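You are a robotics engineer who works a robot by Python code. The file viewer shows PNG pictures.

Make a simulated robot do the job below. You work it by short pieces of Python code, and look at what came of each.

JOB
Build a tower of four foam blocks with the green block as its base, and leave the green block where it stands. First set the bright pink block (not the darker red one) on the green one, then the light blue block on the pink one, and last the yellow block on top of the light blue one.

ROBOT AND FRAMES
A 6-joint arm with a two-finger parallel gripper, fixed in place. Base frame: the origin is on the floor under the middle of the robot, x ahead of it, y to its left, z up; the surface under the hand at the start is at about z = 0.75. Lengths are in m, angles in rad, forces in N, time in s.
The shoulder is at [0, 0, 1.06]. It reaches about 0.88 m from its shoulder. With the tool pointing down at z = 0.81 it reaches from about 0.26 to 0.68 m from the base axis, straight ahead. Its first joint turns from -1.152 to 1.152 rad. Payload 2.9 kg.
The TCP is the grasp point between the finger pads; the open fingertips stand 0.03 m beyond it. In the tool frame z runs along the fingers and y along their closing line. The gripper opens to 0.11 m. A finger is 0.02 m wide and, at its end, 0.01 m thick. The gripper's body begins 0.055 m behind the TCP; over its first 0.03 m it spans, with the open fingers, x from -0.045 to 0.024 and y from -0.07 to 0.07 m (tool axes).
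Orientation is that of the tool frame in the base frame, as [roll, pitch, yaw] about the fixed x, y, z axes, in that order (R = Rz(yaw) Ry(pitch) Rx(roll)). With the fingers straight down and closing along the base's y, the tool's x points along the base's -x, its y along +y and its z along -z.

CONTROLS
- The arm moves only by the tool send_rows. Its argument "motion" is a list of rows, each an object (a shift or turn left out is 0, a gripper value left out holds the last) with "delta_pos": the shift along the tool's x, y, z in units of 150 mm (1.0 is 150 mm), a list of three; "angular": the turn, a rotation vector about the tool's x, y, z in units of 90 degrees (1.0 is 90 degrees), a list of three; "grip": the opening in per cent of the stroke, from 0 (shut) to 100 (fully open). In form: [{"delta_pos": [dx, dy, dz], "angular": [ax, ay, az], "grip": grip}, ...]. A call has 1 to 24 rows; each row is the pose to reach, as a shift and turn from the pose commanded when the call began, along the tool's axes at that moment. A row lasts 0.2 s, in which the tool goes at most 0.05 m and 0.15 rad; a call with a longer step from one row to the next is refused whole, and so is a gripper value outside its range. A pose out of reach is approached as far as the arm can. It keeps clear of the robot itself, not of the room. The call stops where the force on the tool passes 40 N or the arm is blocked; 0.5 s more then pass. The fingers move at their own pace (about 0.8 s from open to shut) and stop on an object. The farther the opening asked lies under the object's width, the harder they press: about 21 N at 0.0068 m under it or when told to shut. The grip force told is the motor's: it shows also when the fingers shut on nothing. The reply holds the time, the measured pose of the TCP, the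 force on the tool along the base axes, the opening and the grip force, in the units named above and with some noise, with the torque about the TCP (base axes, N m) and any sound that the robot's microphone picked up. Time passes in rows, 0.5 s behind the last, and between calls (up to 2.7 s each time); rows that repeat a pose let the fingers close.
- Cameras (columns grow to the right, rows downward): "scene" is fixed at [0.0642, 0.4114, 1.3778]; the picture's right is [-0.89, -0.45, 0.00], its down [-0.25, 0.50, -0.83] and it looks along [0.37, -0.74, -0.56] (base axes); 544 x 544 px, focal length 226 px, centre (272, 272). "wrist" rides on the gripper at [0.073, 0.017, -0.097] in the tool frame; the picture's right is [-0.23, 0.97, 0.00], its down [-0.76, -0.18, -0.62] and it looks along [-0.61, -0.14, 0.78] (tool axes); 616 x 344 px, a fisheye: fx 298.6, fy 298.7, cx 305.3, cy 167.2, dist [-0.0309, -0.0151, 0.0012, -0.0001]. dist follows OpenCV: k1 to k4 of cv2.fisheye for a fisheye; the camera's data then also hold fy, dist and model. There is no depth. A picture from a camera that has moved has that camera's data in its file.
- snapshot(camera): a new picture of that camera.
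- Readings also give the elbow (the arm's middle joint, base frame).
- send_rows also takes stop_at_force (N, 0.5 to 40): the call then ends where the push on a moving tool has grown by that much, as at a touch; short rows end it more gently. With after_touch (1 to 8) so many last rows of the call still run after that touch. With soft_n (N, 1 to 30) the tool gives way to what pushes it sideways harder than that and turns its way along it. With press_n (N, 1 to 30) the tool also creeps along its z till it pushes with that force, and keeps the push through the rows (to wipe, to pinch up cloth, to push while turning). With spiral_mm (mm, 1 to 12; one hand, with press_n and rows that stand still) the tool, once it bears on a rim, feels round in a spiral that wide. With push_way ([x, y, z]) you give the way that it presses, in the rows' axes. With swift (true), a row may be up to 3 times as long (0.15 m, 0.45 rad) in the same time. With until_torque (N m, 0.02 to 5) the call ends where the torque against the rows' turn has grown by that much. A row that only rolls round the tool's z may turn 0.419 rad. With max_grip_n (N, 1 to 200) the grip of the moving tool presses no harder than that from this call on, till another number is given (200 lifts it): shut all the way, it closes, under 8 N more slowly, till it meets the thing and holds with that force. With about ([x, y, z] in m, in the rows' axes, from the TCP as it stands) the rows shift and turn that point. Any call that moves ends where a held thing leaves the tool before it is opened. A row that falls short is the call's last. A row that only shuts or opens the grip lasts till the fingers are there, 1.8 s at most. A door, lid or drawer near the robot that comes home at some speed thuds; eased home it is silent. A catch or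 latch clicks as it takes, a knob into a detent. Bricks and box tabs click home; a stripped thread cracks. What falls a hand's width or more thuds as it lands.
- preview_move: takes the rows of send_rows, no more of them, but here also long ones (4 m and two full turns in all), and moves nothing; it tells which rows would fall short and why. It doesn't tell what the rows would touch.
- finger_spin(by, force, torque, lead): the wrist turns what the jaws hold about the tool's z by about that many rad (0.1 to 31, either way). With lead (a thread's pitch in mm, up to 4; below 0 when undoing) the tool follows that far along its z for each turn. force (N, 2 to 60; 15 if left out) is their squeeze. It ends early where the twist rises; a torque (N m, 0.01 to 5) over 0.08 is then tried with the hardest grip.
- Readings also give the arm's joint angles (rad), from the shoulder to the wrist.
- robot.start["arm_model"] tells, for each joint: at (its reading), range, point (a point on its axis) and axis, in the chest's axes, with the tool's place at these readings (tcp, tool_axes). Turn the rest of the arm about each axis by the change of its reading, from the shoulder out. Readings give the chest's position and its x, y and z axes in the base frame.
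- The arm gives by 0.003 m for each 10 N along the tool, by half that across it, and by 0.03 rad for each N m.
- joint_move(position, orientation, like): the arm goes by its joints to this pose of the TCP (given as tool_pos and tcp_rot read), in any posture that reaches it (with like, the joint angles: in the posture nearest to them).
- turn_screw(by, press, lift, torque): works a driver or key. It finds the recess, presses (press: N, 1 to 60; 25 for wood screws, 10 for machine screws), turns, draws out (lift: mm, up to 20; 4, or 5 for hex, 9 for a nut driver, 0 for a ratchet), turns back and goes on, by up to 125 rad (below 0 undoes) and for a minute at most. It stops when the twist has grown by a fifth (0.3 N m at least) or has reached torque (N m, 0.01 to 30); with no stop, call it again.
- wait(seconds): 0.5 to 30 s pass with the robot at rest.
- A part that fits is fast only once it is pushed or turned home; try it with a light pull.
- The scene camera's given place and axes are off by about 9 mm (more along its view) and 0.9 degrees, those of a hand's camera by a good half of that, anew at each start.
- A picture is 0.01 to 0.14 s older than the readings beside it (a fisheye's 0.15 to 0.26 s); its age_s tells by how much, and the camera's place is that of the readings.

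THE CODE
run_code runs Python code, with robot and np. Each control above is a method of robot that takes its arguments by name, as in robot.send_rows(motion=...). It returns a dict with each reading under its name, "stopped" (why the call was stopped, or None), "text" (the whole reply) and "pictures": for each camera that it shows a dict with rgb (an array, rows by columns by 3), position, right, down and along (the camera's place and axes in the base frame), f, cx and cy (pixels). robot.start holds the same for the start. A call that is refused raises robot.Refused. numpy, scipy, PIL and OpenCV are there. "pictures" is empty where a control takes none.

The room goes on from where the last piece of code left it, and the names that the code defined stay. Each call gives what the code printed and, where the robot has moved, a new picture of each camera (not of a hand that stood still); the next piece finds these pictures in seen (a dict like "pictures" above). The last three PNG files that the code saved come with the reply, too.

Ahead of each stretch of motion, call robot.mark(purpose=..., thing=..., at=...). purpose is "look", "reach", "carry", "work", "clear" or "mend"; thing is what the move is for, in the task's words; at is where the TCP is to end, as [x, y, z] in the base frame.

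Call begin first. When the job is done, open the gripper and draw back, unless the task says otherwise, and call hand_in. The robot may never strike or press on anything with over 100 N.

Request:
begin()

```text
The code runs in /workdir/runs/start0.
clock: 0.0
tool_pos: [0.4407, -0.0961, 1.0166]
tcp_rot: [3.141, -0.001, -3.141]
contact_force: [0.2, 0.2, -1.2]
torque: [0.0, 0.0, 0.02]
width: 0.1102
gripper_force: 0.0
joint angles: [0.216, 0.438, 0.0, 1.77, 0.0, 0.934, -0.216]
elbow: [0.1767, -0.043, 1.3792]
chest position: [0.0006, -0.0003, 1.0595]
chest axes: [[1.0, 0.0002, 0.0], [-0.0002, 1.0, 0.0], [0.0, 0.0, 1.0]]
at 0 s; pictures: scene, wrist
```

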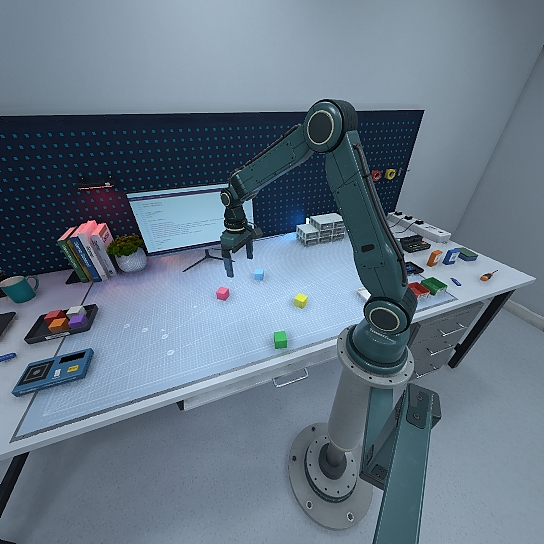

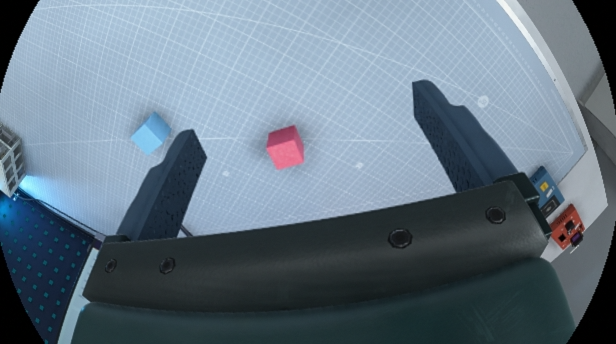

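```python
from PIL import Image
import cv2
s=robot.start
print({k:(v if k not in('pictures','text') else None) for k,v in s.items()})
for c,p in s['pictures'].items():
    print(c,{k:v for k,v in p.items() if k!='rgb'})
sc=s['pictures']['scene']['rgb']; w=s['pictures']['wrist']['rgb']
Image.fromarray(sc[240:370,190:330]).resize((1120,1040),Image.BICUBIC).save('a.png')
Image.fromarray(sc[280:380,0:130]).resize((1040,800),Image.BICUBIC).save('b.png')
Image.fromarray(w).resize((1848,1032),Image.BICUBIC).save('c.png')
```

```text
{'stopped': None, 'text': None, 'clock': 0.0, 'tool_pos': [0.4407, -0.0961, 1.0166], 'tcp_rot': [3.141, -0.001, -3.141], 'contact_force': [0.2, 0.2, -1.2], 'torque': [0.0, 0.0, 0.02], 'width': 0.1102, 'gripper_force': 0.0, 'joint angles': [0.216, 0.438, 0.0, 1.77, 0.0, 0.934, -0.216], 'elbow': [0.1767, -0.043, 1.3792], 'chest position': [0.0006, -0.0003, 1.0595], 'chest axes': [[1.0, 0.0002, 0.0], [-0.0002, 1.0, 0.0], [0.0, 0.0, 1.0]], 'pictures': None, 'arm_model': {'at': [0.21572, 0.43843, 0.0, 1.77011, 0.00035, 0.93288, -0.21607], 'range': [[-1.11701, 1.11701], [-1.46608, 2.05949], [0.0, 0.0], [0.03491, 2.56563], [-1.46608, 1.46608], [-2.00713, 2.00713], [-3.00197, 3.00197]], 'point': [[0.0, 0.0, -0.119], [0.0, 0.0, 0.0], [0.0457, -0.01, 0.0997], [0.178, -0.039, 0.3201], [0.3928, -0.0861, 0.1933], [0.4404, -0.0965, 0.1572], [0.4404, -0.0965, 0.0912]], 'axis': [[0.0, 0.0, -1.0], [0.214, 0.9768, 0.0], [0.0, 0.0, 0.0], [0.214, 0.9768, 0.0], [-0.5816, 0.1274, -0.8034], [0.2143, 0.9768, -0.0002], [0.0, -0.0002, -1.0]], 'slides': [False, False, False, False, False, False, False], 'tcp': [0.4404, -0.0966, -0.0438], 'tool_axes': [[-1.0, -0.0001, 0.0], [-0.0001, 1.0, -0.0002], [0.0, -0.0002, -1.0]]}}
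scene {'position': array([0.0642, 0.4114, 1.3778]), 'right': array([-0.8946, -0.4469,  0.    ]), 'down': array([-0.2516,  0.5035, -0.8265]), 'along': array([ 0.3694, -0.7394, -0.5629]), 'f': 225.6, 'cx': 272.0, 'cy': 272.0, 'age_s': 0.046}
wrist {'position': array([ 0.3681, -0.0791,  1.1127]), 'right': array([ 0.227 ,  0.9739, -0.0015]), 'down': array([ 0.7618, -0.1766,  0.6234]), 'along': array([ 0.6068, -0.1427, -0.7819]), 'f': 298.6, 'cx': 305.3, 'cy': 167.2, 'fy': 298.7, 'dist': array([-0.0309, -0.0151,  0.0012, -0.0001]), 'model': 'fisheye', 'age_s': 0.173}
at 0 s; pictures: a.png, b.png, c.png
```

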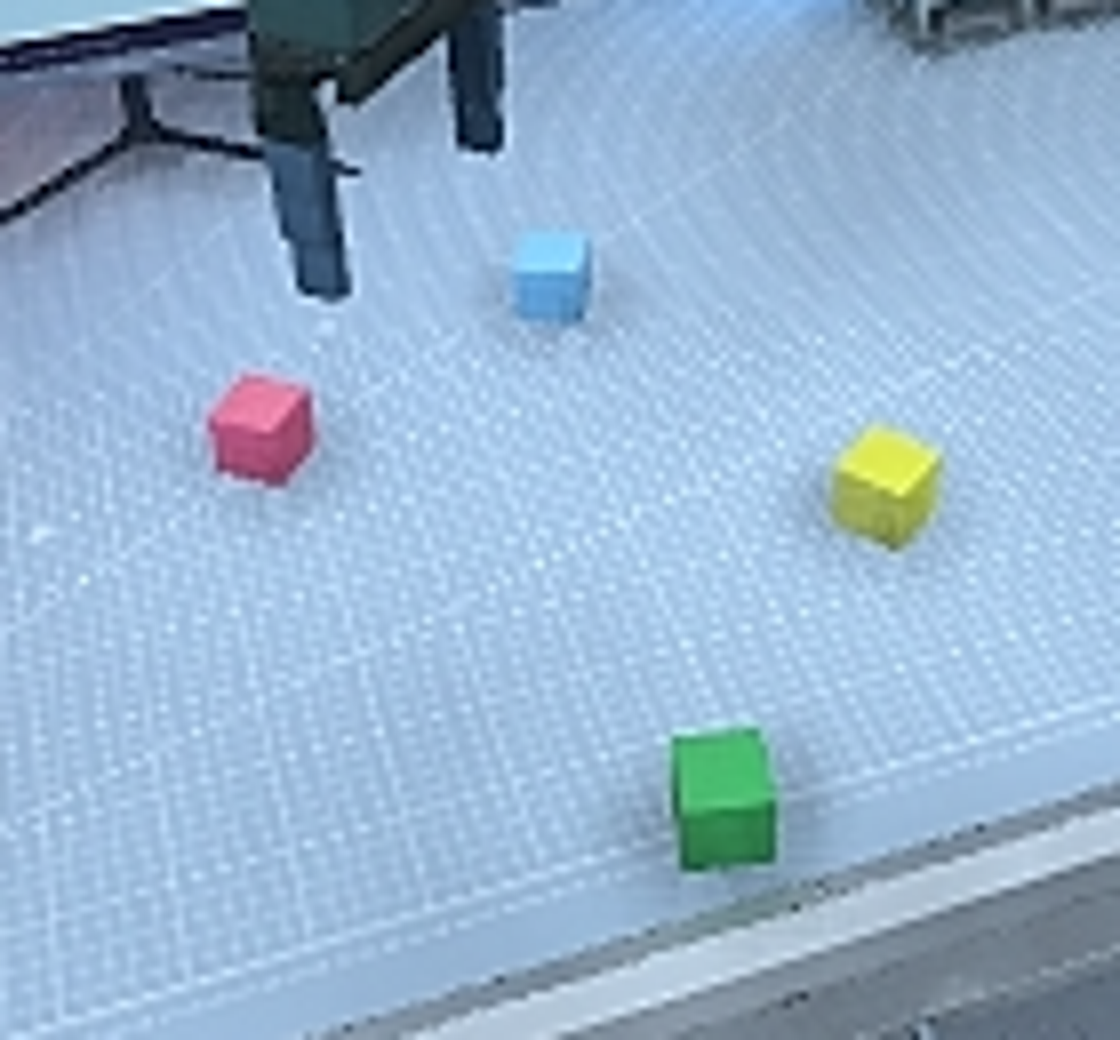

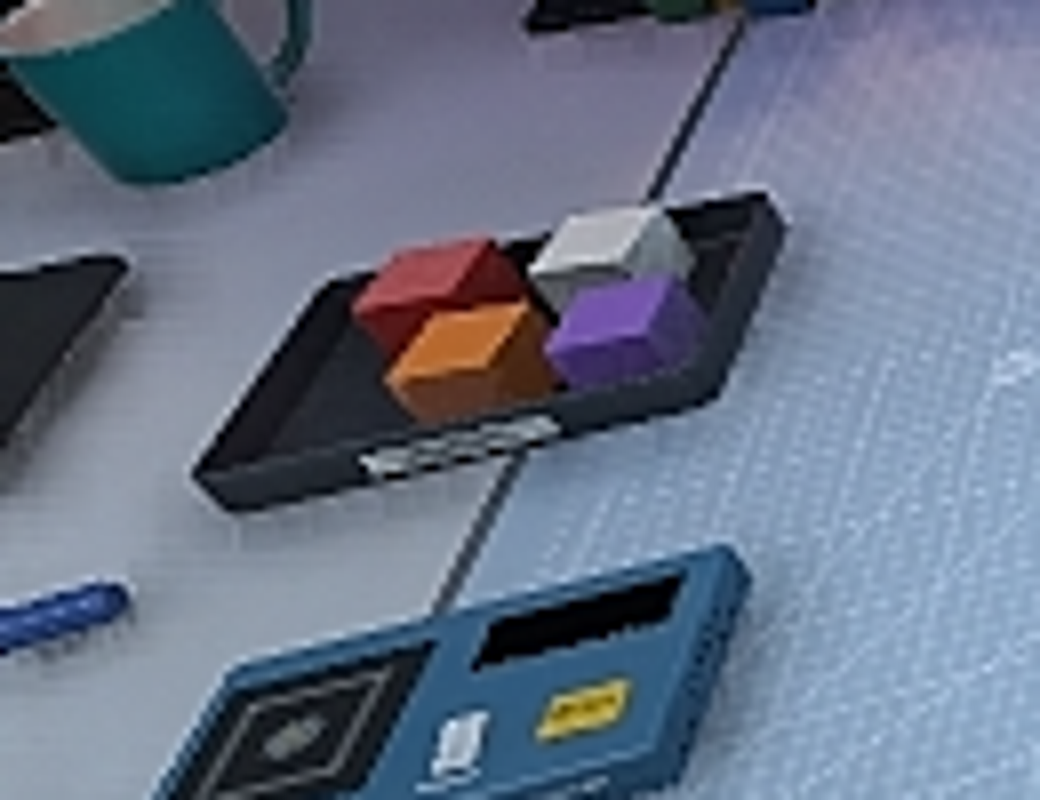

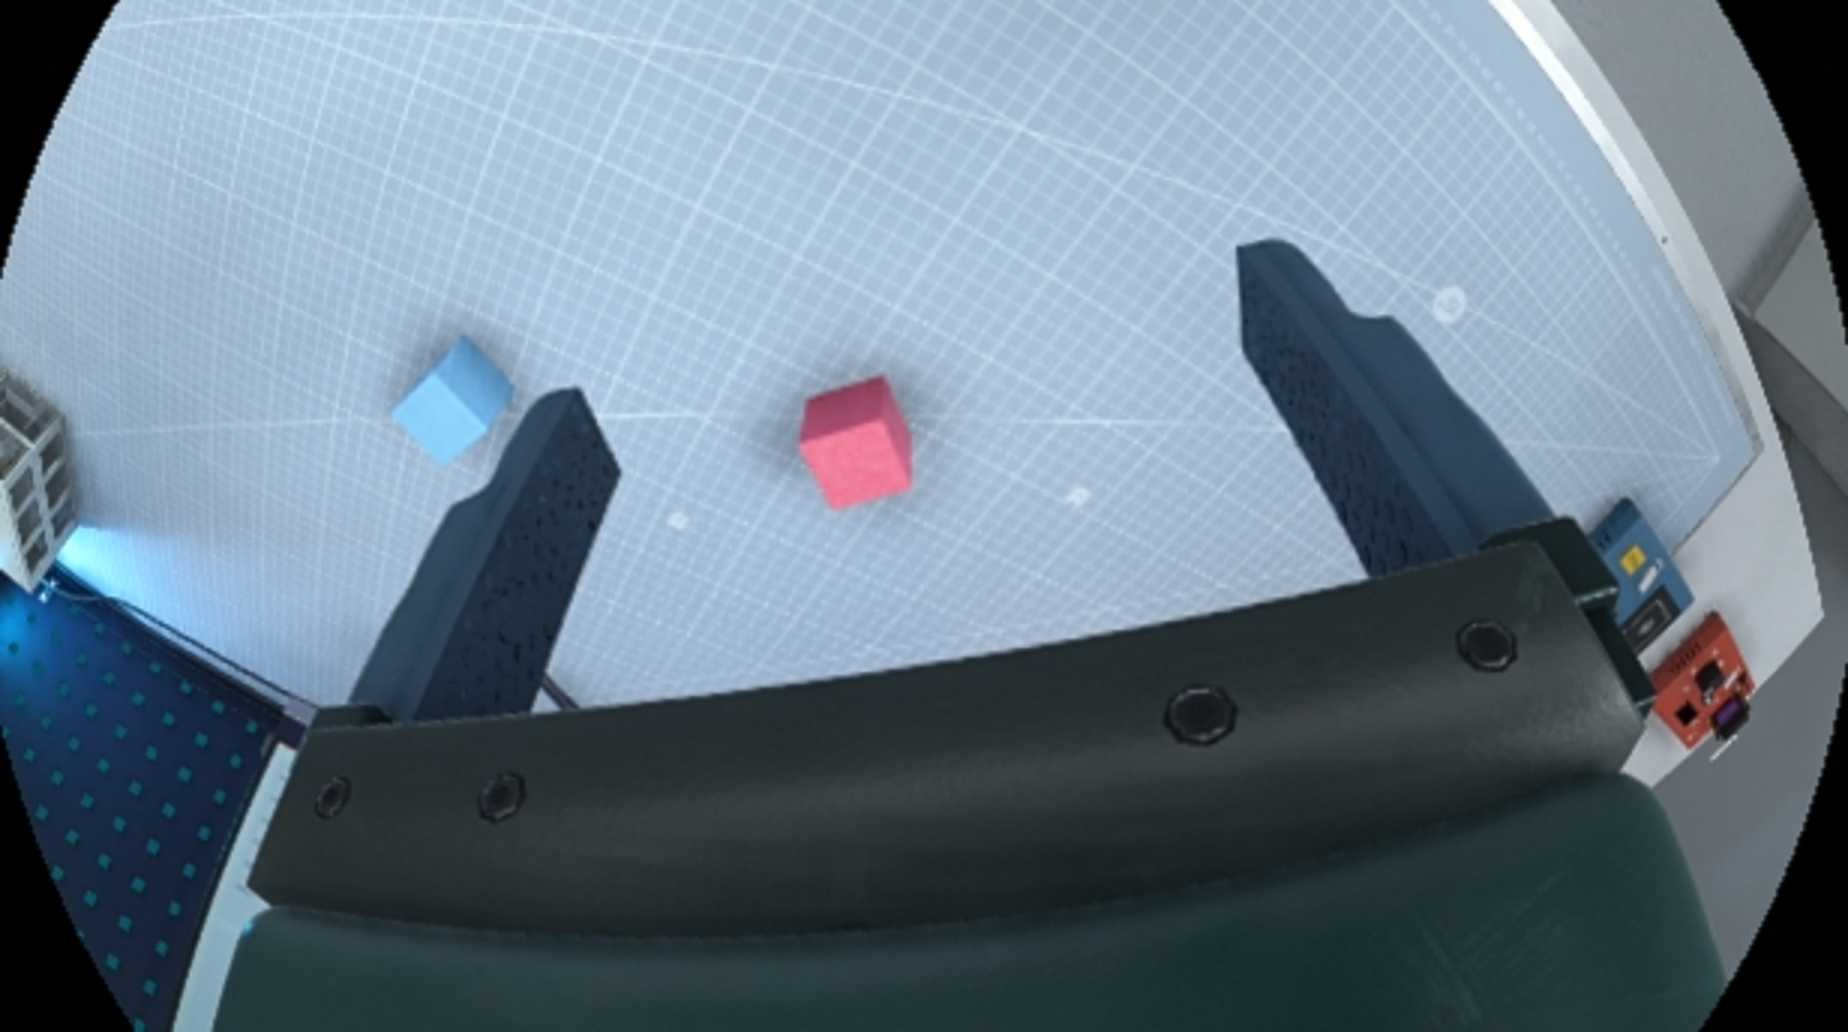

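```python
from scipy.spatial.transform import Rotation as Rot
from scipy.optimize import least_squares
def Rc(p): return np.array([p['right'],p['down'],p['along']],float)
def proj(p,P):
    P=np.atleast_2d(P); Q=(P-p['position'])@Rc(p).T
    if p.get('model')=='fisheye':
        r=np.hypot(Q[:,0],Q[:,1]); th=np.arctan2(r,Q[:,2]); k=p['dist']
        td=th*(1+k[0]*th**2+k[1]*th**4+k[2]*th**6+k[3]*th**8)
        return np.c_[p['cx']+p['f']*td*Q[:,0]/r,p['cy']+p['fy']*td*Q[:,1]/r]
    return np.c_[p['cx']+p['f']*Q[:,0]/Q[:,2],p['cy']+p['f']*Q[:,1]/Q[:,2]]
def ray(p,u,v):
    x=(u-p['cx'])/p['f']; y=(v-p['cy'])/p.get('fy',p['f'])
    if p.get('model')=='fisheye':
        td=np.hypot(x,y); th=td; k=p['dist']
        for i in range(30): th=td/(1+k[0]*th**2+k[1]*th**4+k[2]*th**6+k[3]*th**8)
        d=np.array([np.sin(th)*x/td,np.sin(th)*y/td,np.cos(th)])
    else: d=np.array([x,y,1.]);d/=np.linalg.norm(d)
    return d@Rc(p)
def onz(p,u,v,z):
    d=ray(p,u,v); return p['position']+d*(z-p['position'][2])/d[2]
def avg(cam,n=6):
    L=[]
    for i in range(n):
        r=robot.snapshot(camera=cam); L.append(r['pictures'][cam])
    p=dict(L[-1]); p['rgb']=np.mean([l['rgb'].astype(float) for l in L],0).round().astype(np.uint8)
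    for k in('position','right','down','along'): p[k]=np.mean([l[k] for l in L],0)
    return p
S0=avg('scene',8); W0=avg('wrist',6)
def crop(p,cx,cy,h,k):
    x0=int(cx-h);y0=int(cy-h)
    im=Image.fromarray(p['rgb']).crop((x0,y0,x0+2*h,y0+2*h)).resize((2*h*k,2*h*k),Image.BICUBIC)
    return im,x0,y0
cs={'pink':(223,293),'blue':(259,274),'yellow':(301,301),'green':(280,340)}
M=Image.new('RGB',(1200,1200))
for i,(n,c) in enumerate(cs.items()):
    im,x0,y0=crop(S0,*c,15,20); M.paste(im,(600*(i%2),600*(i//2))); print(n,x0,y0,onz(S0,*c,0.77))
M.save('a.png')
M=Image.new('RGB',(1440,720))
for i,c in enumerate([(285,147),(151,133)]):
    im,x0,y0=crop(W0,*c,30,12); M.paste(im,(720*i,0)); print(x0,y0,onz(W0,*c,0.77))
M.save('b.png')
```

```text
pink 208 278 [ 0.57743496 -0.15425221  0.77      ]
blue 244 259 [ 0.51050994 -0.34451303  0.77      ]
yellow 286 286 [ 0.26590319 -0.2536072   0.77      ]
green 265 325 [ 0.26018744 -0.04030822  0.77      ]
255 117 [ 0.59250219 -0.16108428  0.77      ]
121 103 [ 0.51856122 -0.35104094  0.77      ]
at 0 s; pictures: a.png, b.png
```

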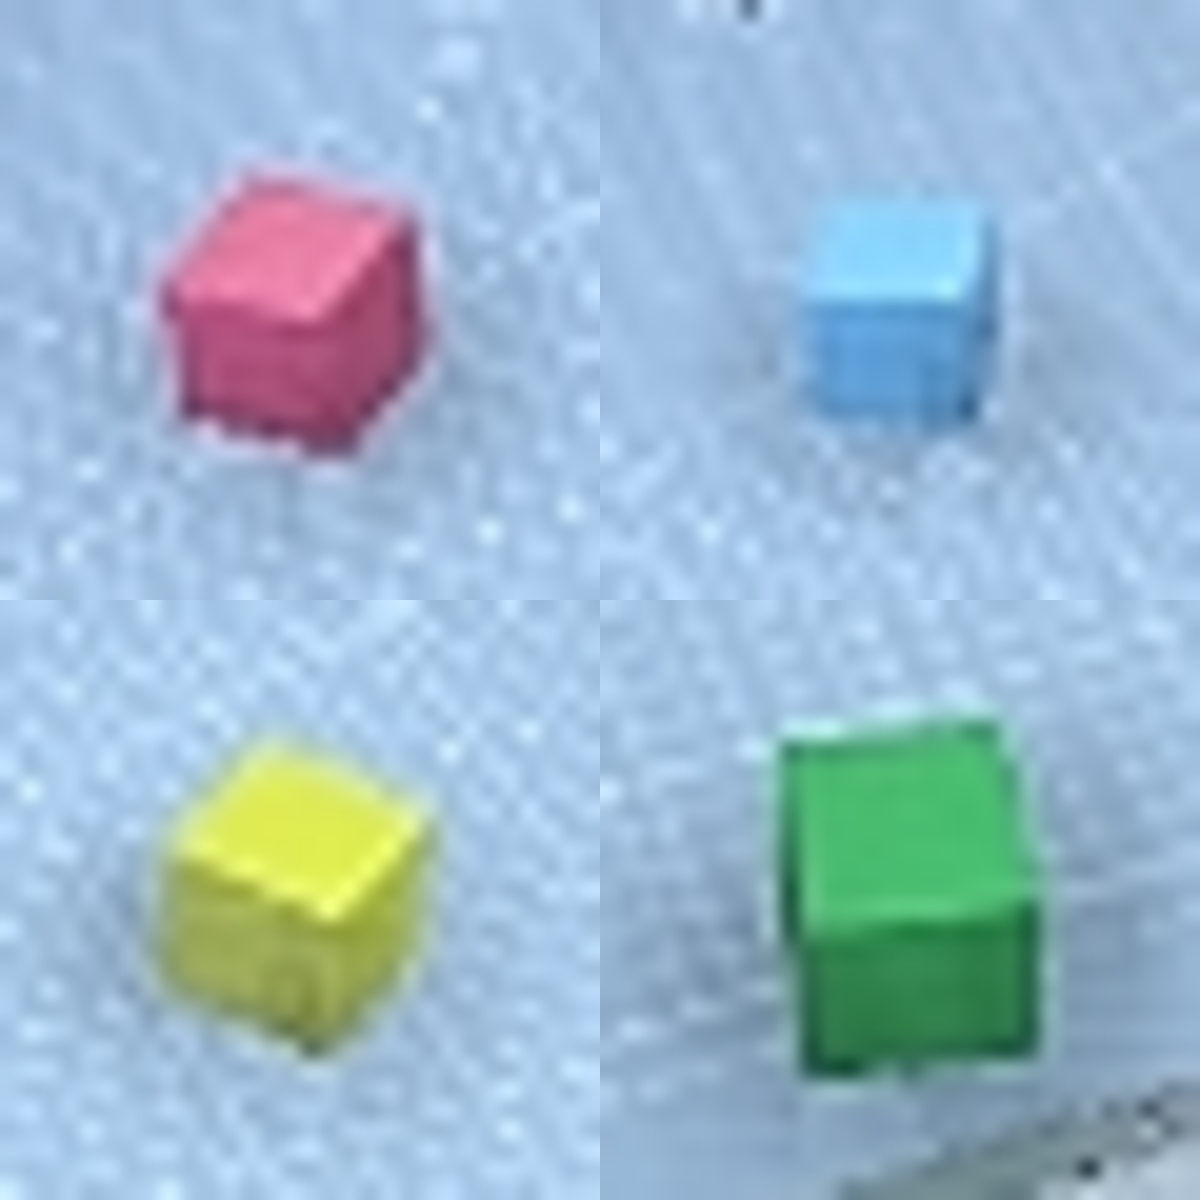

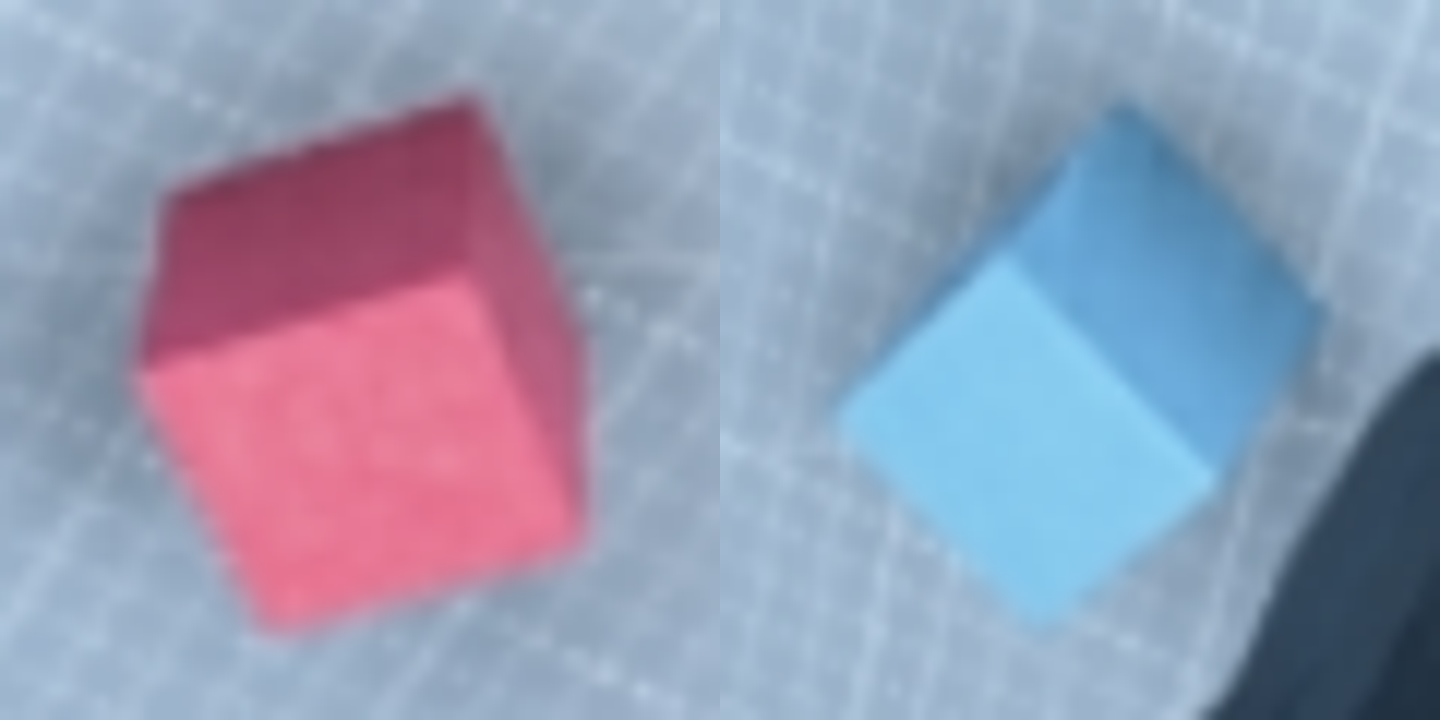

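```python
def cube(x,y,yaw,s,z0=0.75,h=None):
    h=s if h is None else h
    c,sn=np.cos(yaw),np.sin(yaw); P=[]
    for z in (z0+h,z0):
        for a,b in((1,1),(-1,1),(-1,-1),(1,-1)):
            P.append([x+(a*c-b*sn)*s/2,y+(a*sn+b*c)*s/2,z])
    return np.array(P)
def fitc(p,top,bot,z0=0.75,s=None,freeh=False):
    top=np.array(top,float).reshape(-1,2);bot=np.array(bot,float).reshape(-1,2)
    c=onz(p,*top.mean(0),z0+0.04); best=None
    def res(q):
        U=proj(p,cube(q[0],q[1],q[2],s or q[3],z0,q[4] if freeh else None)); r=[]
        for pts,V in((top,U[:4]),(bot,U[4:])):
            for t in pts:
                d=V-t; r+=list(d[np.argmin((d**2).sum(1))])
        return np.array(r)
    for y0 in np.radians([0,22,45,67]):
        o=least_squares(res,[c[0],c[1],y0,0.04,0.04],x_scale=[.01,.01,.3,.01,.01])
        if best is None or o.cost<best.cost: best=o
    q=best.x.copy(); q[2]=(np.degrees(q[2])+45)%90-45
    return q.round(4),np.sqrt(np.mean(best.fun**2)).round(2)
def cv(pts,x0,y0,k,ox=0,oy=0): return [((a-ox)/k+x0,(b-oy)/k+y0) for a,b in pts]
obs={}
obs['pinkS']=(S0,cv([(245,175),(415,208),(325,320),(160,287)],208,278,20),cv([(180,415),(345,455),(432,335)],208,278,20))
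obs['blueS']=(S0,cv([(830,198),(995,198),(965,303),(803,303)],244,259,20,600),cv([(810,422),(972,425),(1000,320)],244,259,20,600))
obs['yellowS']=(S0,cv([(270,740),(440,812),(335,922),(162,850)],286,286,20,0,600),cv([(160,980),(325,1058),(422,945)],286,286,20,0,600))
obs['greenS']=(S0,cv([(780,742),(997,718),(1042,900),(803,928)],265,325,20,600,600),cv([(805,1080),(1038,1053)],265,325,20,600,600))
obs['pinkW']=(W0,cv([(135,372),(462,268),(590,548),(268,645)],255,117,12),cv([(165,192),(478,90),(590,350)],255,117,12))
obs['blueW']=(W0,cv([(832,418),(1005,250),(1220,480),(1045,643)],121,103,12,720),cv([(1122,92),(1330,315)],121,103,12,720))
for n,o in obs.items(): print(n,fitc(*o),fitc(*o,freeh=True))
print(onz(S0,*proj(S0,[0.44,-0.1,0.75])[0],0.75))
print('tips scene',proj(S0,[[0.4407,-0.0961+0.06,0.9866],[0.4407,-0.0961-0.06,0.9866]]))
print('seen',cv([(325,295),(482,150)],190,240,8))
print('tips wrist',3*proj(W0,[[0.4407+a,-0.0961+b,0.9866] for a in(-.01,.01) for b in(-.055,.055)]))
```

```text
pinkS (array([ 0.5763, -0.1515,  9.161 ,  0.0377,  0.04  ]), np.float64(0.21)) (array([ 0.5777, -0.153 ,  9.1342,  0.0389,  0.0352]), np.float64(0.09))
blueS (array([ 0.5084, -0.3414, 21.5755,  0.0382,  0.04  ]), np.float64(0.36)) (array([ 0.51  , -0.344 , 21.5356,  0.0402,  0.0348]), np.float64(0.26))
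yellowS (array([ 0.2671, -0.2546, -9.4202,  0.0384,  0.04  ]), np.float64(0.27)) (array([ 0.2677, -0.2565, -9.4485,  0.0397,  0.0356]), np.float64(0.16))
greenS (array([ 0.2602, -0.0418, 34.0699,  0.0382,  0.04  ]), np.float64(0.13)) (array([ 0.2601, -0.0417, 34.0738,  0.0382,  0.0384]), np.float64(0.13))
pinkW (array([ 0.5933, -0.1598,  6.6963,  0.0397,  0.04  ]), np.float64(0.28)) (array([ 0.5936, -0.1599,  6.7119,  0.0399,  0.039 ]), np.float64(0.26))
blueW (array([ 0.5192, -0.3511, 20.0173,  0.0395,  0.04  ]), np.float64(0.41)) (array([ 0.5198, -0.3522, 20.1035,  0.0403,  0.0378]), np.float64(0.3))
[ 0.44002549 -0.10001702  0.75      ]
tips scene [[227.2736473  273.07318744]
 [247.90153036 255.45082195]]
seen [(230.625, 276.875), (250.25, 258.75)]
tips wrist [[ 594.05396025  396.40230299]
 [1240.47312533  263.91690456]
 [ 637.82597932  485.45361006]
 [1245.22875743  369.71933239]]
at 0 s; pictures: none, as the robot has not moved
```

```python
R0=np.diag([-1.,1,-1])
def Ryaw(d): return Rot.from_euler('z',d,degrees=True).as_matrix()@R0
cmd={'p':np.array(s['tool_pos'],float),'R':Rot.from_euler('xyz',s['tcp_rot']).as_matrix(),'g':100}
def row(p,R,g=None):
    d={'delta_pos':[float(v) for v in cmd['R'].T@(np.array(p)-cmd['p'])/0.15],
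       'angular':[float(v) for v in Rot.from_matrix(cmd['R'].T@R).as_rotvec()/(np.pi/2)]}
    if g is not None: d['grip']=float(g)
    return d
for P,y in [((0.593,-0.16,0.788),7),((0.27,-0.048,0.93),33),((0.27,-0.048,0.828),33),((0.27,-0.048,0.868),33),((0.27,-0.048,1.0),33),((0.519,-0.351,0.788),20),((0.278,-0.262,0.788),-10)]:
    print(P,y,robot.preview_move(motion=[row(P,Ryaw(y))])['text'])
r=robot.snapshot(camera='wrist'); print(r.keys(), r['text'])
```

```text
(0.593, -0.16, 0.788) 7 every row is in reach
(0.27, -0.048, 0.93) 33 every row is in reach
(0.27, -0.048, 0.828) 33 every row is in reach
(0.27, -0.048, 0.868) 33 every row is in reach
(0.27, -0.048, 1.0) 33 every row is in reach
(0.519, -0.351, 0.788) 20 every row is in reach
(0.278, -0.262, 0.788) -10 every row is in reach
dict_keys(['stopped', 'text', 'taken', 'pictures']) taken
at 0 s; pictures: scene, wrist
```

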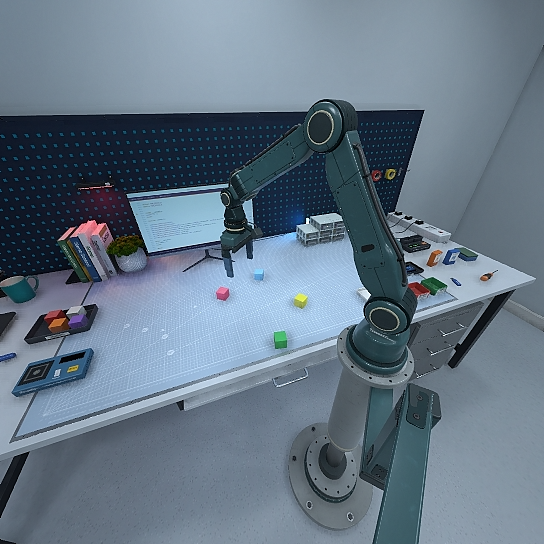

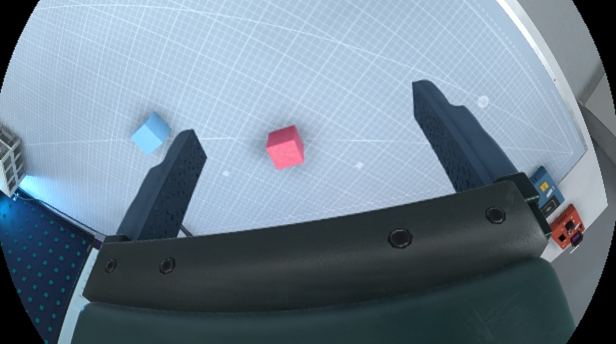

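```python
from scipy.spatial.transform import Slerp
from math import comb
def plan(ctrl,yaw,g=None,step=0.04,nmin=3,gwin=(0,1),twin=(0,1)):
    C=np.array([cmd['p']]+[np.array(c,float) for c in ctrl]); m=len(C)-1
    t=np.linspace(0,1,400)
    B=sum(comb(m,i)*((1-t)**(m-i)*t**i)[:,None]*C[i] for i in range(m+1))
    L=np.r_[0,np.cumsum(np.linalg.norm(np.diff(B,axis=0),axis=1))]
    R1=Ryaw(yaw) if np.isscalar(yaw) else yaw
    ang=Rot.from_matrix(cmd['R'].T@R1).magnitude()/(twin[1]-twin[0])
    n=int(min(24,max(nmin,np.ceil(1.5*L[-1]/step),np.ceil(1.5*ang/0.13))))
    sl=Slerp([0,1],Rot.from_matrix([cmd['R'],R1])); out=[]
    for i in range(1,n+1):
        u=i/n; u=3*u*u-2*u**3
        p=np.array([np.interp(u*L[-1],L,B[:,k]) for k in range(3)])
        ug=np.clip((u-gwin[0])/(gwin[1]-gwin[0]),0,1); ut=np.clip((u-twin[0])/(twin[1]-twin[0]),0,1)
        out.append((p,sl(ut).as_matrix(),None if g is None else cmd['g']+(g-cmd['g'])*ug))
    return out
def run(poses,**kw):
    r=robot.send_rows(motion=[row(*q) for q in poses],**kw)
    if r['stopped']:
        cmd['p']=np.array(r['tool_pos'],float); cmd['R']=poses[-1][1]
    else:
        cmd['p']=np.array(poses[-1][0],float); cmd['R']=poses[-1][1]
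    for q in poses:
        if q[2] is not None: cmd['g']=q[2]
    print({k:r.get(k) for k in('stopped','clock','tool_pos','tcp_rot','contact_force','torque','width','gripper_force')})
    return r
robot.mark(purpose='reach',thing='bright pink block',at=[0.591,-0.159,0.86])
r=run(plan([(0.58,-0.154,0.95),(0.591,-0.159,0.86)],7,g=75))
print(r['text'])
W1=avg('wrist',4)
u=proj(W1,[0.593,-0.16,0.77])[0]; im,x0,y0=crop(W1,*u,60,8); im.save('a.png'); print(x0,y0)
```

```text
{'stopped': None, 'clock': 2.2, 'tool_pos': [0.591, -0.1604, 0.8606], 'tcp_rot': [-3.139, 0.002, -3.022], 'contact_force': [0.0, -0.1, 0.1], 'torque': [-0.01, -0.01, -0.03], 'width': 0.0821, 'gripper_force': 0.1}
clock: 2.2
tool_pos: [0.591, -0.1604, 0.8606]
tcp_rot: [-3.139, 0.002, -3.022]
contact_force: [0.0, -0.1, 0.1]
torque: [-0.01, -0.01, -0.03]
width: 0.0821
gripper_force: 0.1
joint angles: [0.264, 1.068, 0.0, 1.093, 0.003, 0.979, -0.387]
elbow: [0.3229, -0.0888, 1.2112]
joints allow a turn about the tool's z of: [3.316, -2.618]
chest position: [0.0006, -0.0003, 1.0595]
chest axes: [[1.0, 0.0, 0.0], [0.0, 1.0, 0.0], [0.0, 0.0, 1.0]]
246 22
at 2 s; pictures: scene, wrist, a.png
```

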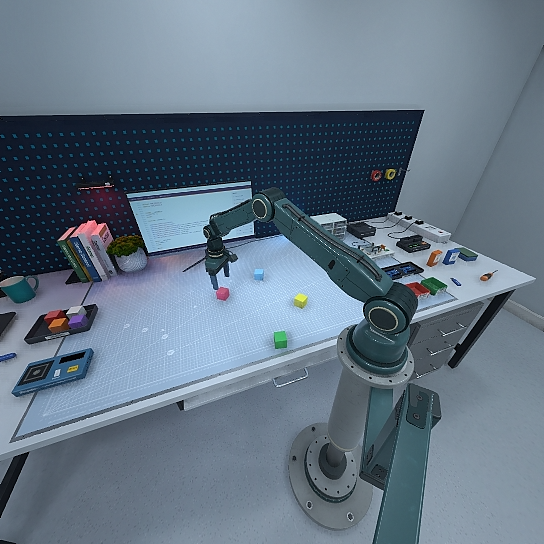

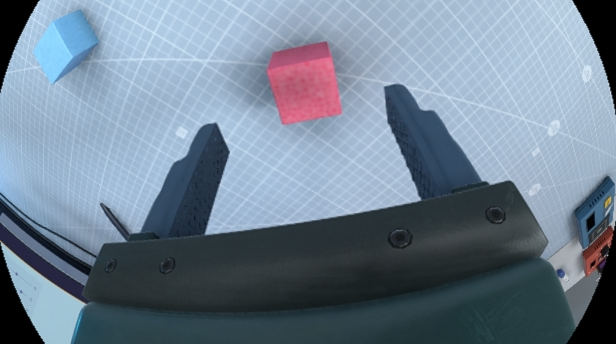

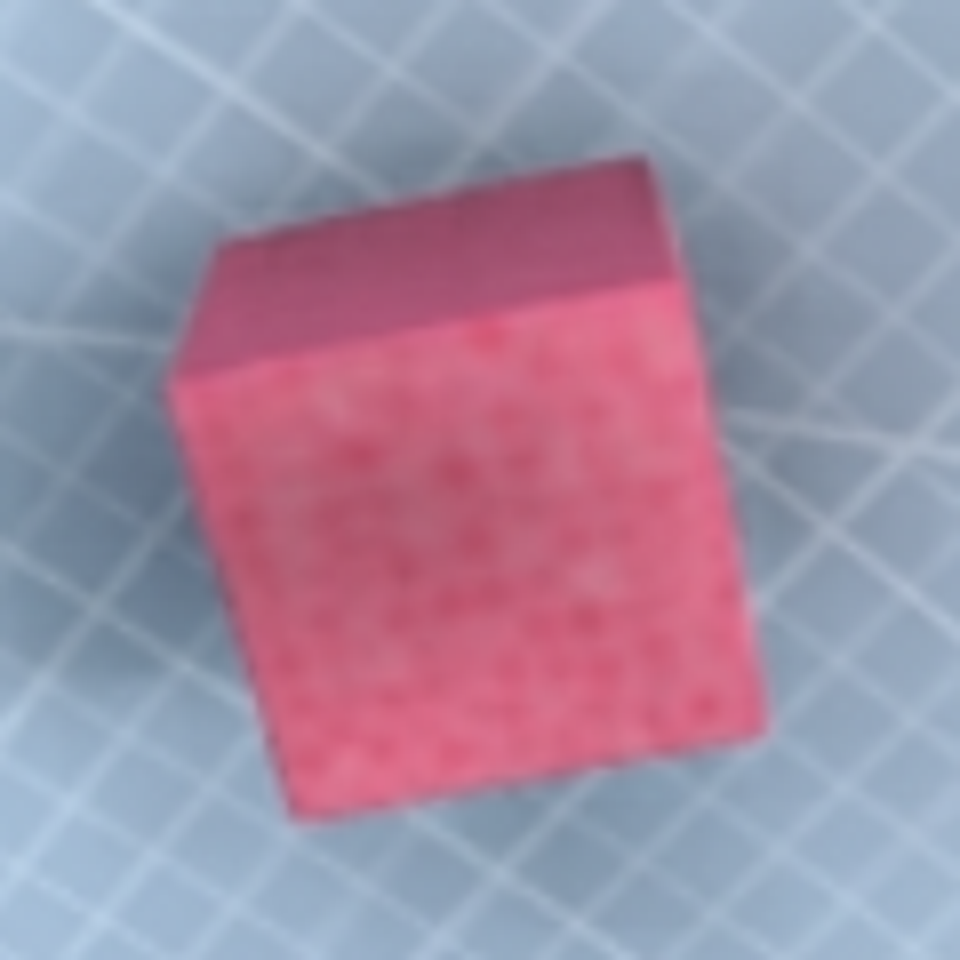

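```python
obs['pinkW1']=(W1,cv([(167,381),(686,277),(771,738),(296,826)],246,22,8),cv([(219,243),(648,153)],246,22,8))
for z0 in(0.745,0.75,0.755):
    print(z0,fitc(*obs['pinkW1'],z0=z0),fitc(*obs['pinkW'],z0=z0))
print(fitc(*obs['pinkW1'],freeh=True))
print({k:v for k,v in W1.items() if k!='rgb'})
im,x0,y0=crop(W1,66,46,45,10); im.save('a.png'); print(x0,y0)
M=Image.new('RGB',(1440,720))
for i,c in enumerate([(215,140),(392,105)]):
    im,x0,y0=crop(W1,*c,30,12); M.paste(im,(720*i,0)); print(x0,y0)
M.save('b.png')
```

```text
0.745 (array([ 0.5938, -0.1603,  6.0489,  0.0398,  0.04  ]), np.float64(0.33)) (array([ 0.5964, -0.1609,  6.6963,  0.0402,  0.04  ]), np.float64(0.28))
0.75 (array([ 0.592 , -0.1601,  6.0489,  0.0389,  0.04  ]), np.float64(0.33)) (array([ 0.5933, -0.1598,  6.6963,  0.0397,  0.04  ]), np.float64(0.28))
0.755 (array([ 0.5902, -0.1599,  6.0489,  0.038 ,  0.04  ]), np.float64(0.33)) (array([ 0.5902, -0.1587,  6.6963,  0.0391,  0.04  ]), np.float64(0.28))
(array([ 0.5923, -0.1601,  6.0305,  0.0391,  0.0381]), np.float64(0.3))
{'position': array([ 0.517 , -0.1517,  0.9557]), 'right': array([ 0.1087,  0.9941, -0.0034]), 'down': array([ 0.776 , -0.0827,  0.6254]), 'along': array([ 0.6213, -0.0705, -0.7804]), 'f': 298.6, 'cx': 305.3, 'cy': 167.2, 'fy': 298.7, 'dist': array([-0.0309, -0.0151,  0.0012, -0.0001]), 'model': 'fisheye', 'age_s': 0.166}
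21 1
185 110
362 75
at 2 s; pictures: a.png, b.png
```

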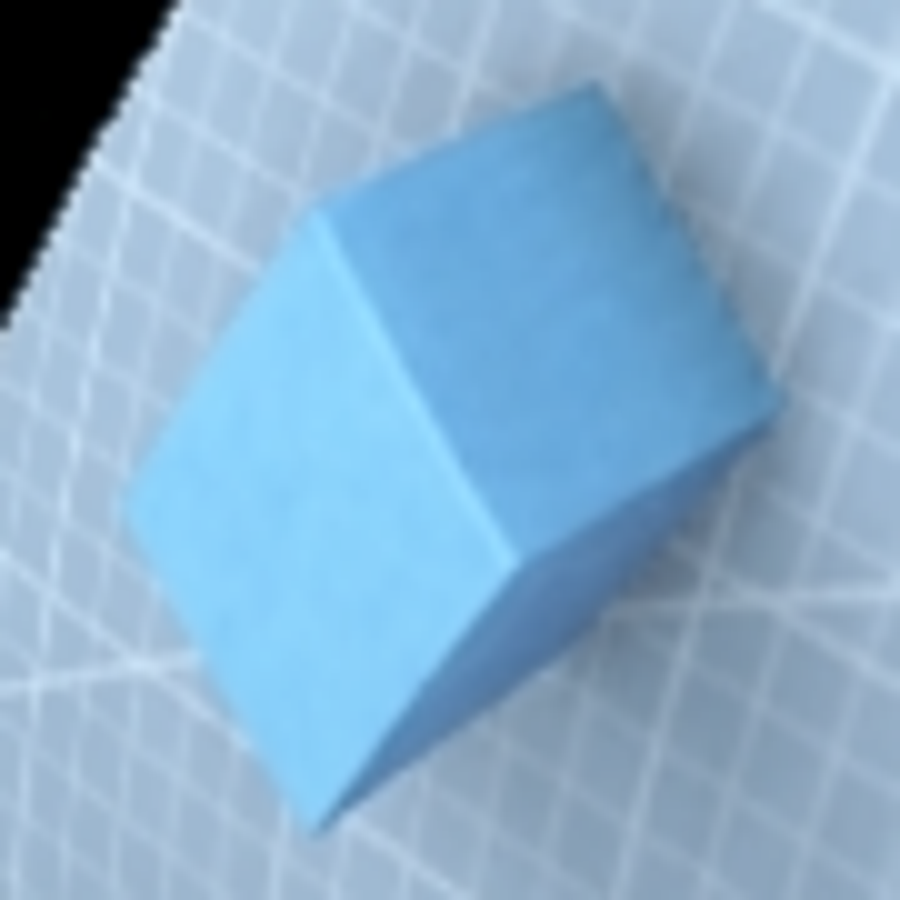

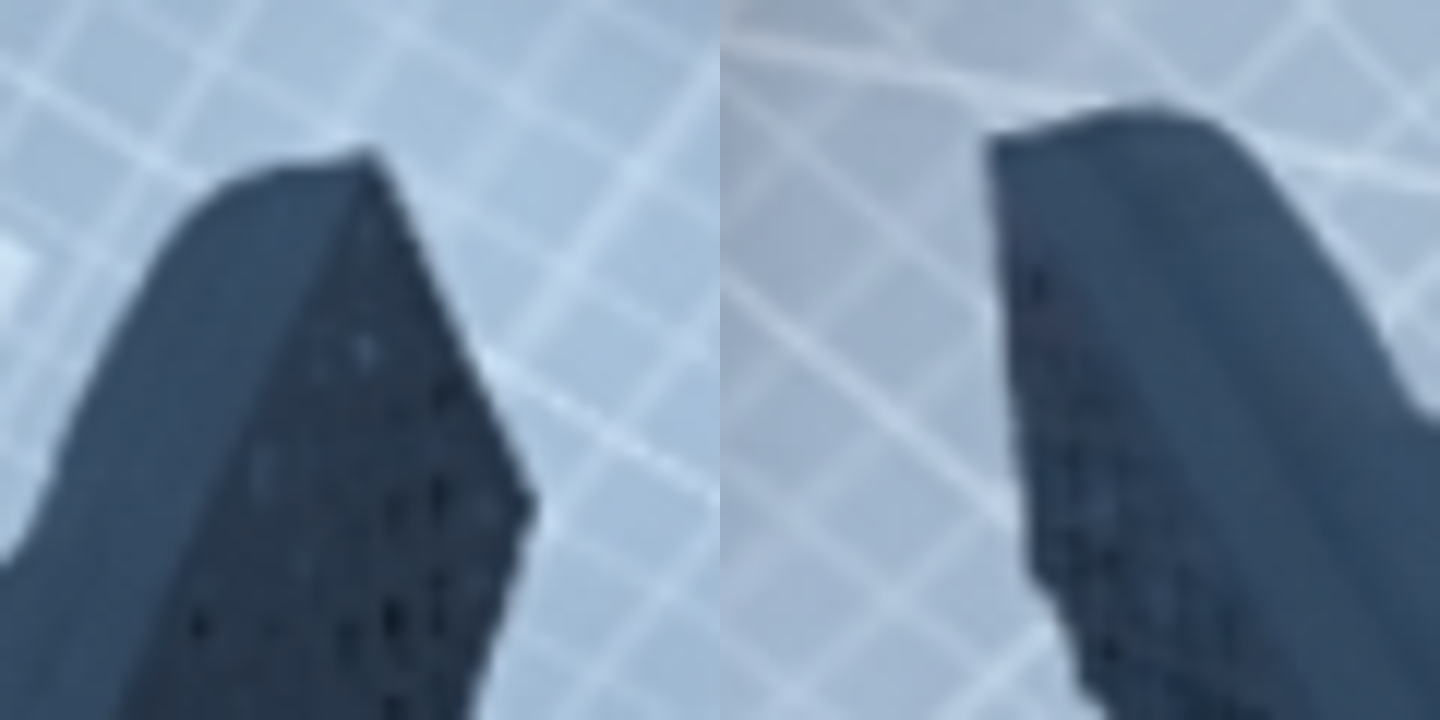

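```python
obs['blueW1']=(W1,cv([(318,205),(520,565),(315,842),(120,500)],21,1,10),cv([(597,78),(785,412)],21,1,10))
Rt0=Rot.from_euler('xyz',s['tcp_rot']).as_matrix()
camT=dict(W0); camT['position']=np.array([0.0728,0.017,-0.0966])
for k in('right','down','along'): camT[k]=Rt0.T@W0[k]
tips=[(0.1102,np.array([(580,388),(621,470),(1238,246),(1244,352)])/3),
      (0.0821,np.array(cv([(375,145),(540,503)],185,110,12)+cv([(985,137),(1030,575)],362,75,12,720)))]
def corr(p,c):
    q=dict(p); R=Rc(p); q['position']=p['position']+c[:3]@R
    R2=Rot.from_rotvec(c[3:6]).as_matrix()@R
    q['right'],q['down'],q['along']=R2; return q
def cres(p,P,top,bot):
    U=proj(p,P); r=[]
    for pts,V in((top,U[:4]),(bot,U[4:])):
        for t in pts:
            d=V-np.array(t); r+=list(d[np.argmin((d**2).sum(1))])
    return r
def BA(views,init,wt=1.0):
    names=list(init)
    def res(q):
        c=q[:6]; z0,sz=q[6:8]; r=list(c[:3]/0.003)+list(c[3:]/0.006)+[(z0-0.75)/0.005,(q[8]-0.03)/0.001,(q[9]-0.01)/0.001,q[10]/0.001]
        for b,key in views:
            i=11+3*names.index(b); p,top,bot=obs[key]
            r+=list(np.array(cres(corr(p,c),cube(*q[i:i+3],sz,z0+sz*init[b][3]),top,bot))/0.6)
        for w,U in tips:
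            P=[[a*q[9],b*(w/2+q[10]),q[8]] for b in(-1,1) for a in(1,-1)]
            r+=list(wt*(proj(corr(camT,c),P)-U).ravel()/0.7)
        return np.array(r)
    q0=[0]*6+[0.75,0.039,0.03,0.01,0]+[v for n in names for v in(init[n][0],init[n][1],np.radians(init[n][2]))]
    o=least_squares(res,q0,x_scale=0.01); q=o.x
    print('cam',q[:6].round(4),'z0,s',q[6:8].round(4),'tip',q[8:11].round(4),'rms',np.sqrt(np.mean(o.fun**2)).round(2))
    out={}
    for j,n in enumerate(names):
        out[n]=(q[11+3*j],q[12+3*j],np.degrees(q[13+3*j])); print('  ',n,np.round(out[n],4))
    return q,out
views=[('pink','pinkW'),('pink','pinkW1'),('blue','blueW'),('blue','blueW1')]
init={'pink':(0.592,-0.16,6,0),'blue':(0.519,-0.351,20,0)}
BA(views,init,0); q,B=BA(views,init)
```

```text
cam [-0.0003  0.0012 -0.001  -0.0095  0.0006 -0.0021] z0,s [0.7458 0.0398] tip [0.03 0.01 0.  ] rms 0.52
   pink [ 0.5924 -0.1604  6.0314]
   blue [ 0.5173 -0.3535 19.3027]
cam [ 0.0018  0.0035  0.0024 -0.0102 -0.0007  0.0005] z0,s [0.7451 0.0397] tip [0.0298 0.0096 0.0006] rms 0.65
   pink [ 0.5962 -0.1586  6.2065]
   blue [ 0.5219 -0.3516 19.4995]
at 2 s; pictures: none, as the robot has not moved
```

```python
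T=[0.5955,-0.1585,0.786]
robot.mark(purpose='reach',thing='bright pink block',at=T)
ps=plan([T],6.2,nmin=5)
ps+= [(ps[-1][0],ps[-1][1],0)]
r=run(ps,max_grip_n=12); print(r['text'])
W2=avg('wrist',4)
Image.fromarray(W2['rgb'][60:260,200:420]).resize((1100,1000),Image.BICUBIC).save('a.png')
```

```text
{'stopped': None, 'clock': 6.1, 'tool_pos': [0.5958, -0.1602, 0.7856], 'tcp_rot': [-3.141, -0.002, -3.03], 'contact_force': [-0.5, 0.1, 0.0], 'torque': [0.0, 0.01, 0.03], 'width': 0.0396, 'gripper_force': 11.0}
clock: 6.1
tool_pos: [0.5958, -0.1602, 0.7856]
tcp_rot: [-3.141, -0.002, -3.03]
contact_force: [-0.5, 0.1, 0.0]
torque: [0.0, 0.01, 0.03]
width: 0.0396
gripper_force: 11.0
joint angles: [0.262, 1.218, 0.0, 1.031, 0.002, 0.894, -0.375]
elbow: [0.3429, -0.0928, 1.1589]
joints allow a turn about the tool's z of: [3.316, -2.618]
chest position: [0.0006, -0.0003, 1.0595]
chest axes: [[1.0, 0.0, 0.0], [0.0, 1.0, 0.0], [0.0, 0.0, 1.0]]
at 6 s; pictures: scene, wrist, a.png
```

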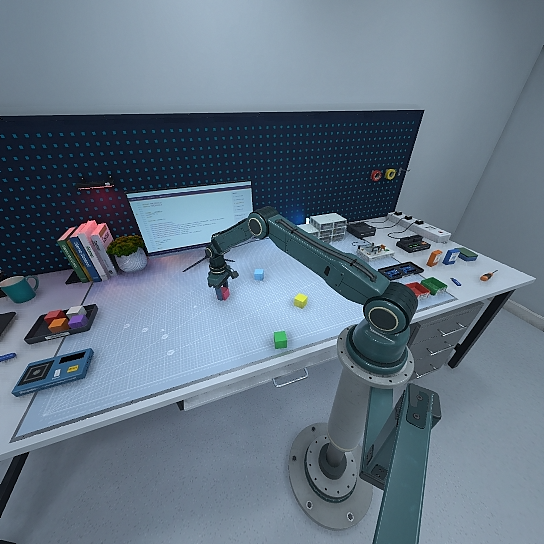

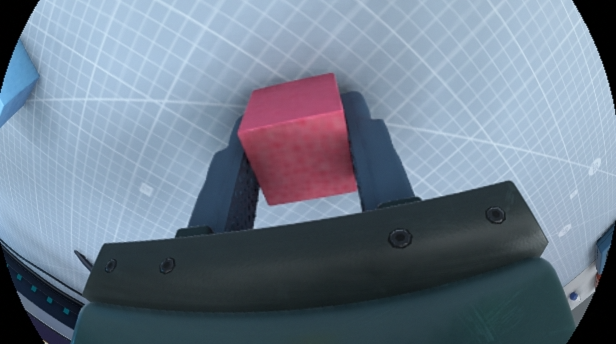

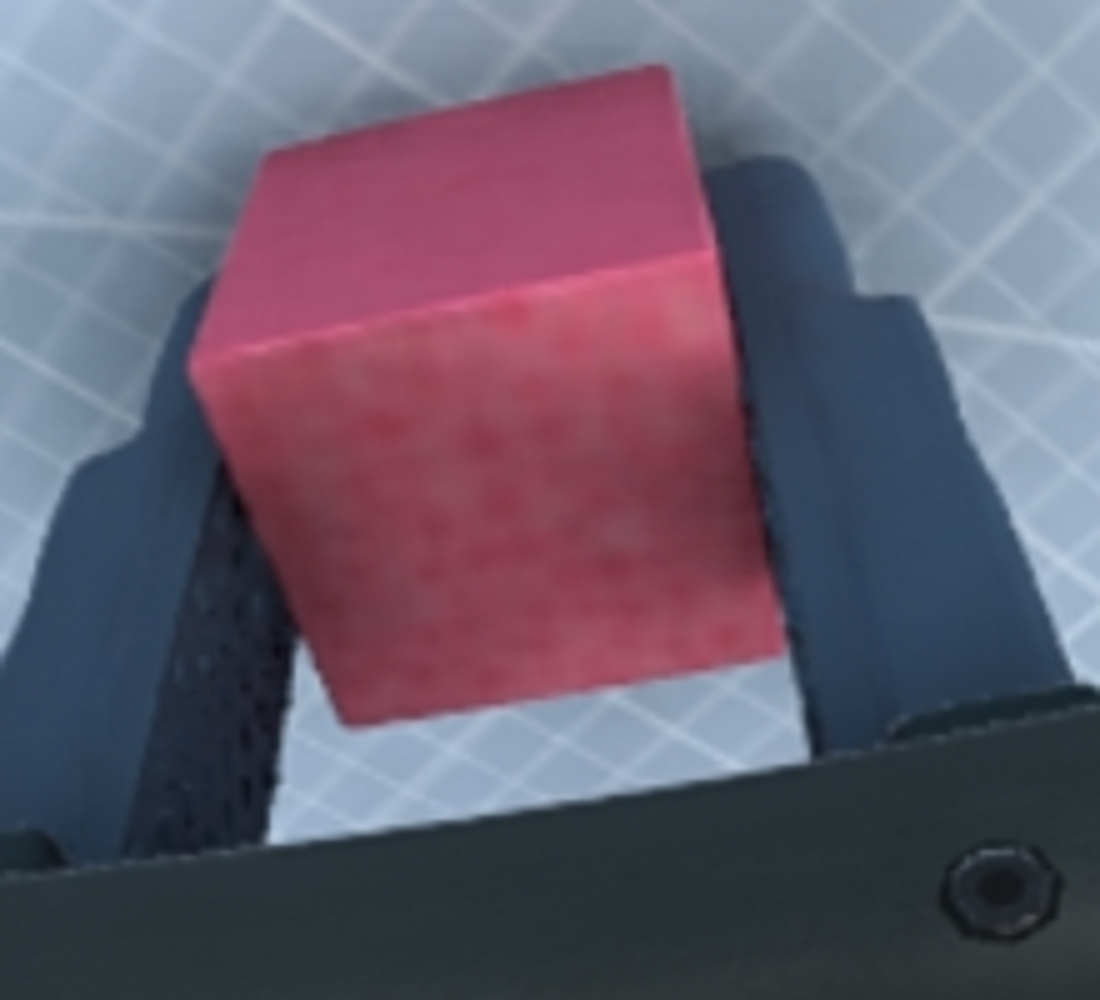

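```python
obs['pinkW2']=(W2,cv([(187,365),(717,250),(787,655),(347,731)],200,60,5),cv([(266,153),(668,62)],200,60,5))
C=q[:6]
def fit3(p,top,bot,zg,sz=0.04,yaw0=0):
    c=onz(p,*np.mean(top,0),zg+sz)
    o=least_squares(lambda v:cres(p,cube(v[0],v[1],v[2],sz,v[3]),top,bot),[c[0],c[1],np.radians(yaw0),zg],x_scale=0.01)
    v=o.x.copy(); v[2]=np.degrees(v[2]); return v.round(4),np.sqrt(np.mean(o.fun**2)).round(2)
for k in('pinkW','pinkW1','pinkW2'):
    p,t,b=obs[k]; print(k,fit3(corr(p,C),t,b,0.746,yaw0=6))
def SBA(known):
    def res(v):
        c=v[:6]; p=corr(S0,c); r=list(c[:3]/0.007)+list(c[3:]/0.01)
        for n,b in known.items():
            _,t,bo=obs[n+'S']; r+=list(np.array(cres2(p,cube(b[0],b[1],np.radians(b[2]),0.04,0.746),n))/0.4)
        for j,n in enumerate([n for n in('green','yellow') if n not in known]):
            r+=list(np.array(cres2(p,cube(*v[6+3*j:9+3*j],0.04,0.746),n))/0.4)
        r+=list((proj(p,[[0.4407,-0.0961+0.06,0.9866],[0.4407,-0.0961-0.06,0.9866]])-np.array([(230.625,276.875),(250.25,258.75)])).ravel()/0.7)
        return r
    v0=[0]*6+[x for n in('green','yellow') if n not in known for x in sini[n]]
    o=least_squares(res,v0,x_scale=0.01); print(o.x[:6].round(4),np.sqrt(np.mean(o.fun**2)))
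    for j,n in enumerate([n for n in('green','yellow') if n not in known]): print(n,o.x[6+3*j:8+3*j].round(4),np.degrees(o.x[8+3*j]).round(1))
    return o.x
sini={};sidx={}
for n in cs:
    f,_=fitc(*obs[n+'S']); sini[n]=[f[0],f[1],np.radians(f[2])]
    U=proj(S0,cube(*sini[n],f[3])); _,t,bo=obs[n+'S']
    sidx[n]=[np.argmin(((U[:4]-a)**2).sum(1)) for a in np.array(t)]+[4+np.argmin(((U[4:]-a)**2).sum(1)) for a in np.array(bo)]
def cres2(p,P,n):
    _,t,bo=obs[n+'S']; return (proj(p,P)[sidx[n]]-np.array(t+bo)).ravel()
sv=SBA(B)
```

```text
pinkW (array([ 0.5963, -0.1586,  6.7952,  0.7451]), np.float64(0.23))
pinkW1 (array([ 0.5966, -0.1587,  6.0664,  0.7439]), np.float64(0.21))
pinkW2 (array([ 0.5964, -0.1592,  6.705 ,  0.7478]), np.float64(0.18))
[-0.0063 -0.0134 -0.0171  0.0073 -0.0001 -0.0144] 0.7844305205410952
green [ 0.2699 -0.0423] 33.2
yellow [ 0.2745 -0.2593] -10.2
at 6 s; pictures: none, as the robot has not moved
```

```python
T=[0.273,-0.042,0.925]
robot.mark(purpose='carry',thing='bright pink block',at=T)
r=run(plan([(0.5955,-0.1585,0.92),(0.36,-0.072,0.96),T],33.2,twin=(0.1,1))); print(r['text'])
W3=avg('wrist',4)
Image.fromarray(W3['rgb'][0:120,230:370]).resize((1120,960),Image.BICUBIC).save('a.png')
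```

```text
{'stopped': None, 'clock': 9.7, 'tool_pos': [0.273, -0.0417, 0.9245], 'tcp_rot': [-3.141, 0.004, -2.566], 'contact_force': [0.2, -0.2, 0.0], 'torque': [-0.03, 0.01, 0.02], 'width': 0.0396, 'gripper_force': 11.0}
clock: 9.7
tool_pos: [0.273, -0.0417, 0.9245]
tcp_rot: [-3.141, 0.004, -2.566]
contact_force: [0.2, -0.2, 0.0]
torque: [-0.03, 0.01, 0.02]
width: 0.0396
gripper_force: 11.0
joint angles: [0.152, 0.288, 0.0, 2.47, 0.0, 0.38, -0.728]
elbow: [0.1259, -0.0204, 1.4034]
joints allow a turn about the tool's z of: [3.665, -2.269]
chest position: [0.0006, -0.0003, 1.0595]
chest axes: [[1.0, 0.0, 0.0], [0.0, 1.0, 0.0], [0.0, 0.0, 1.0]]
at 10 s; pictures: scene, wrist, a.png
```

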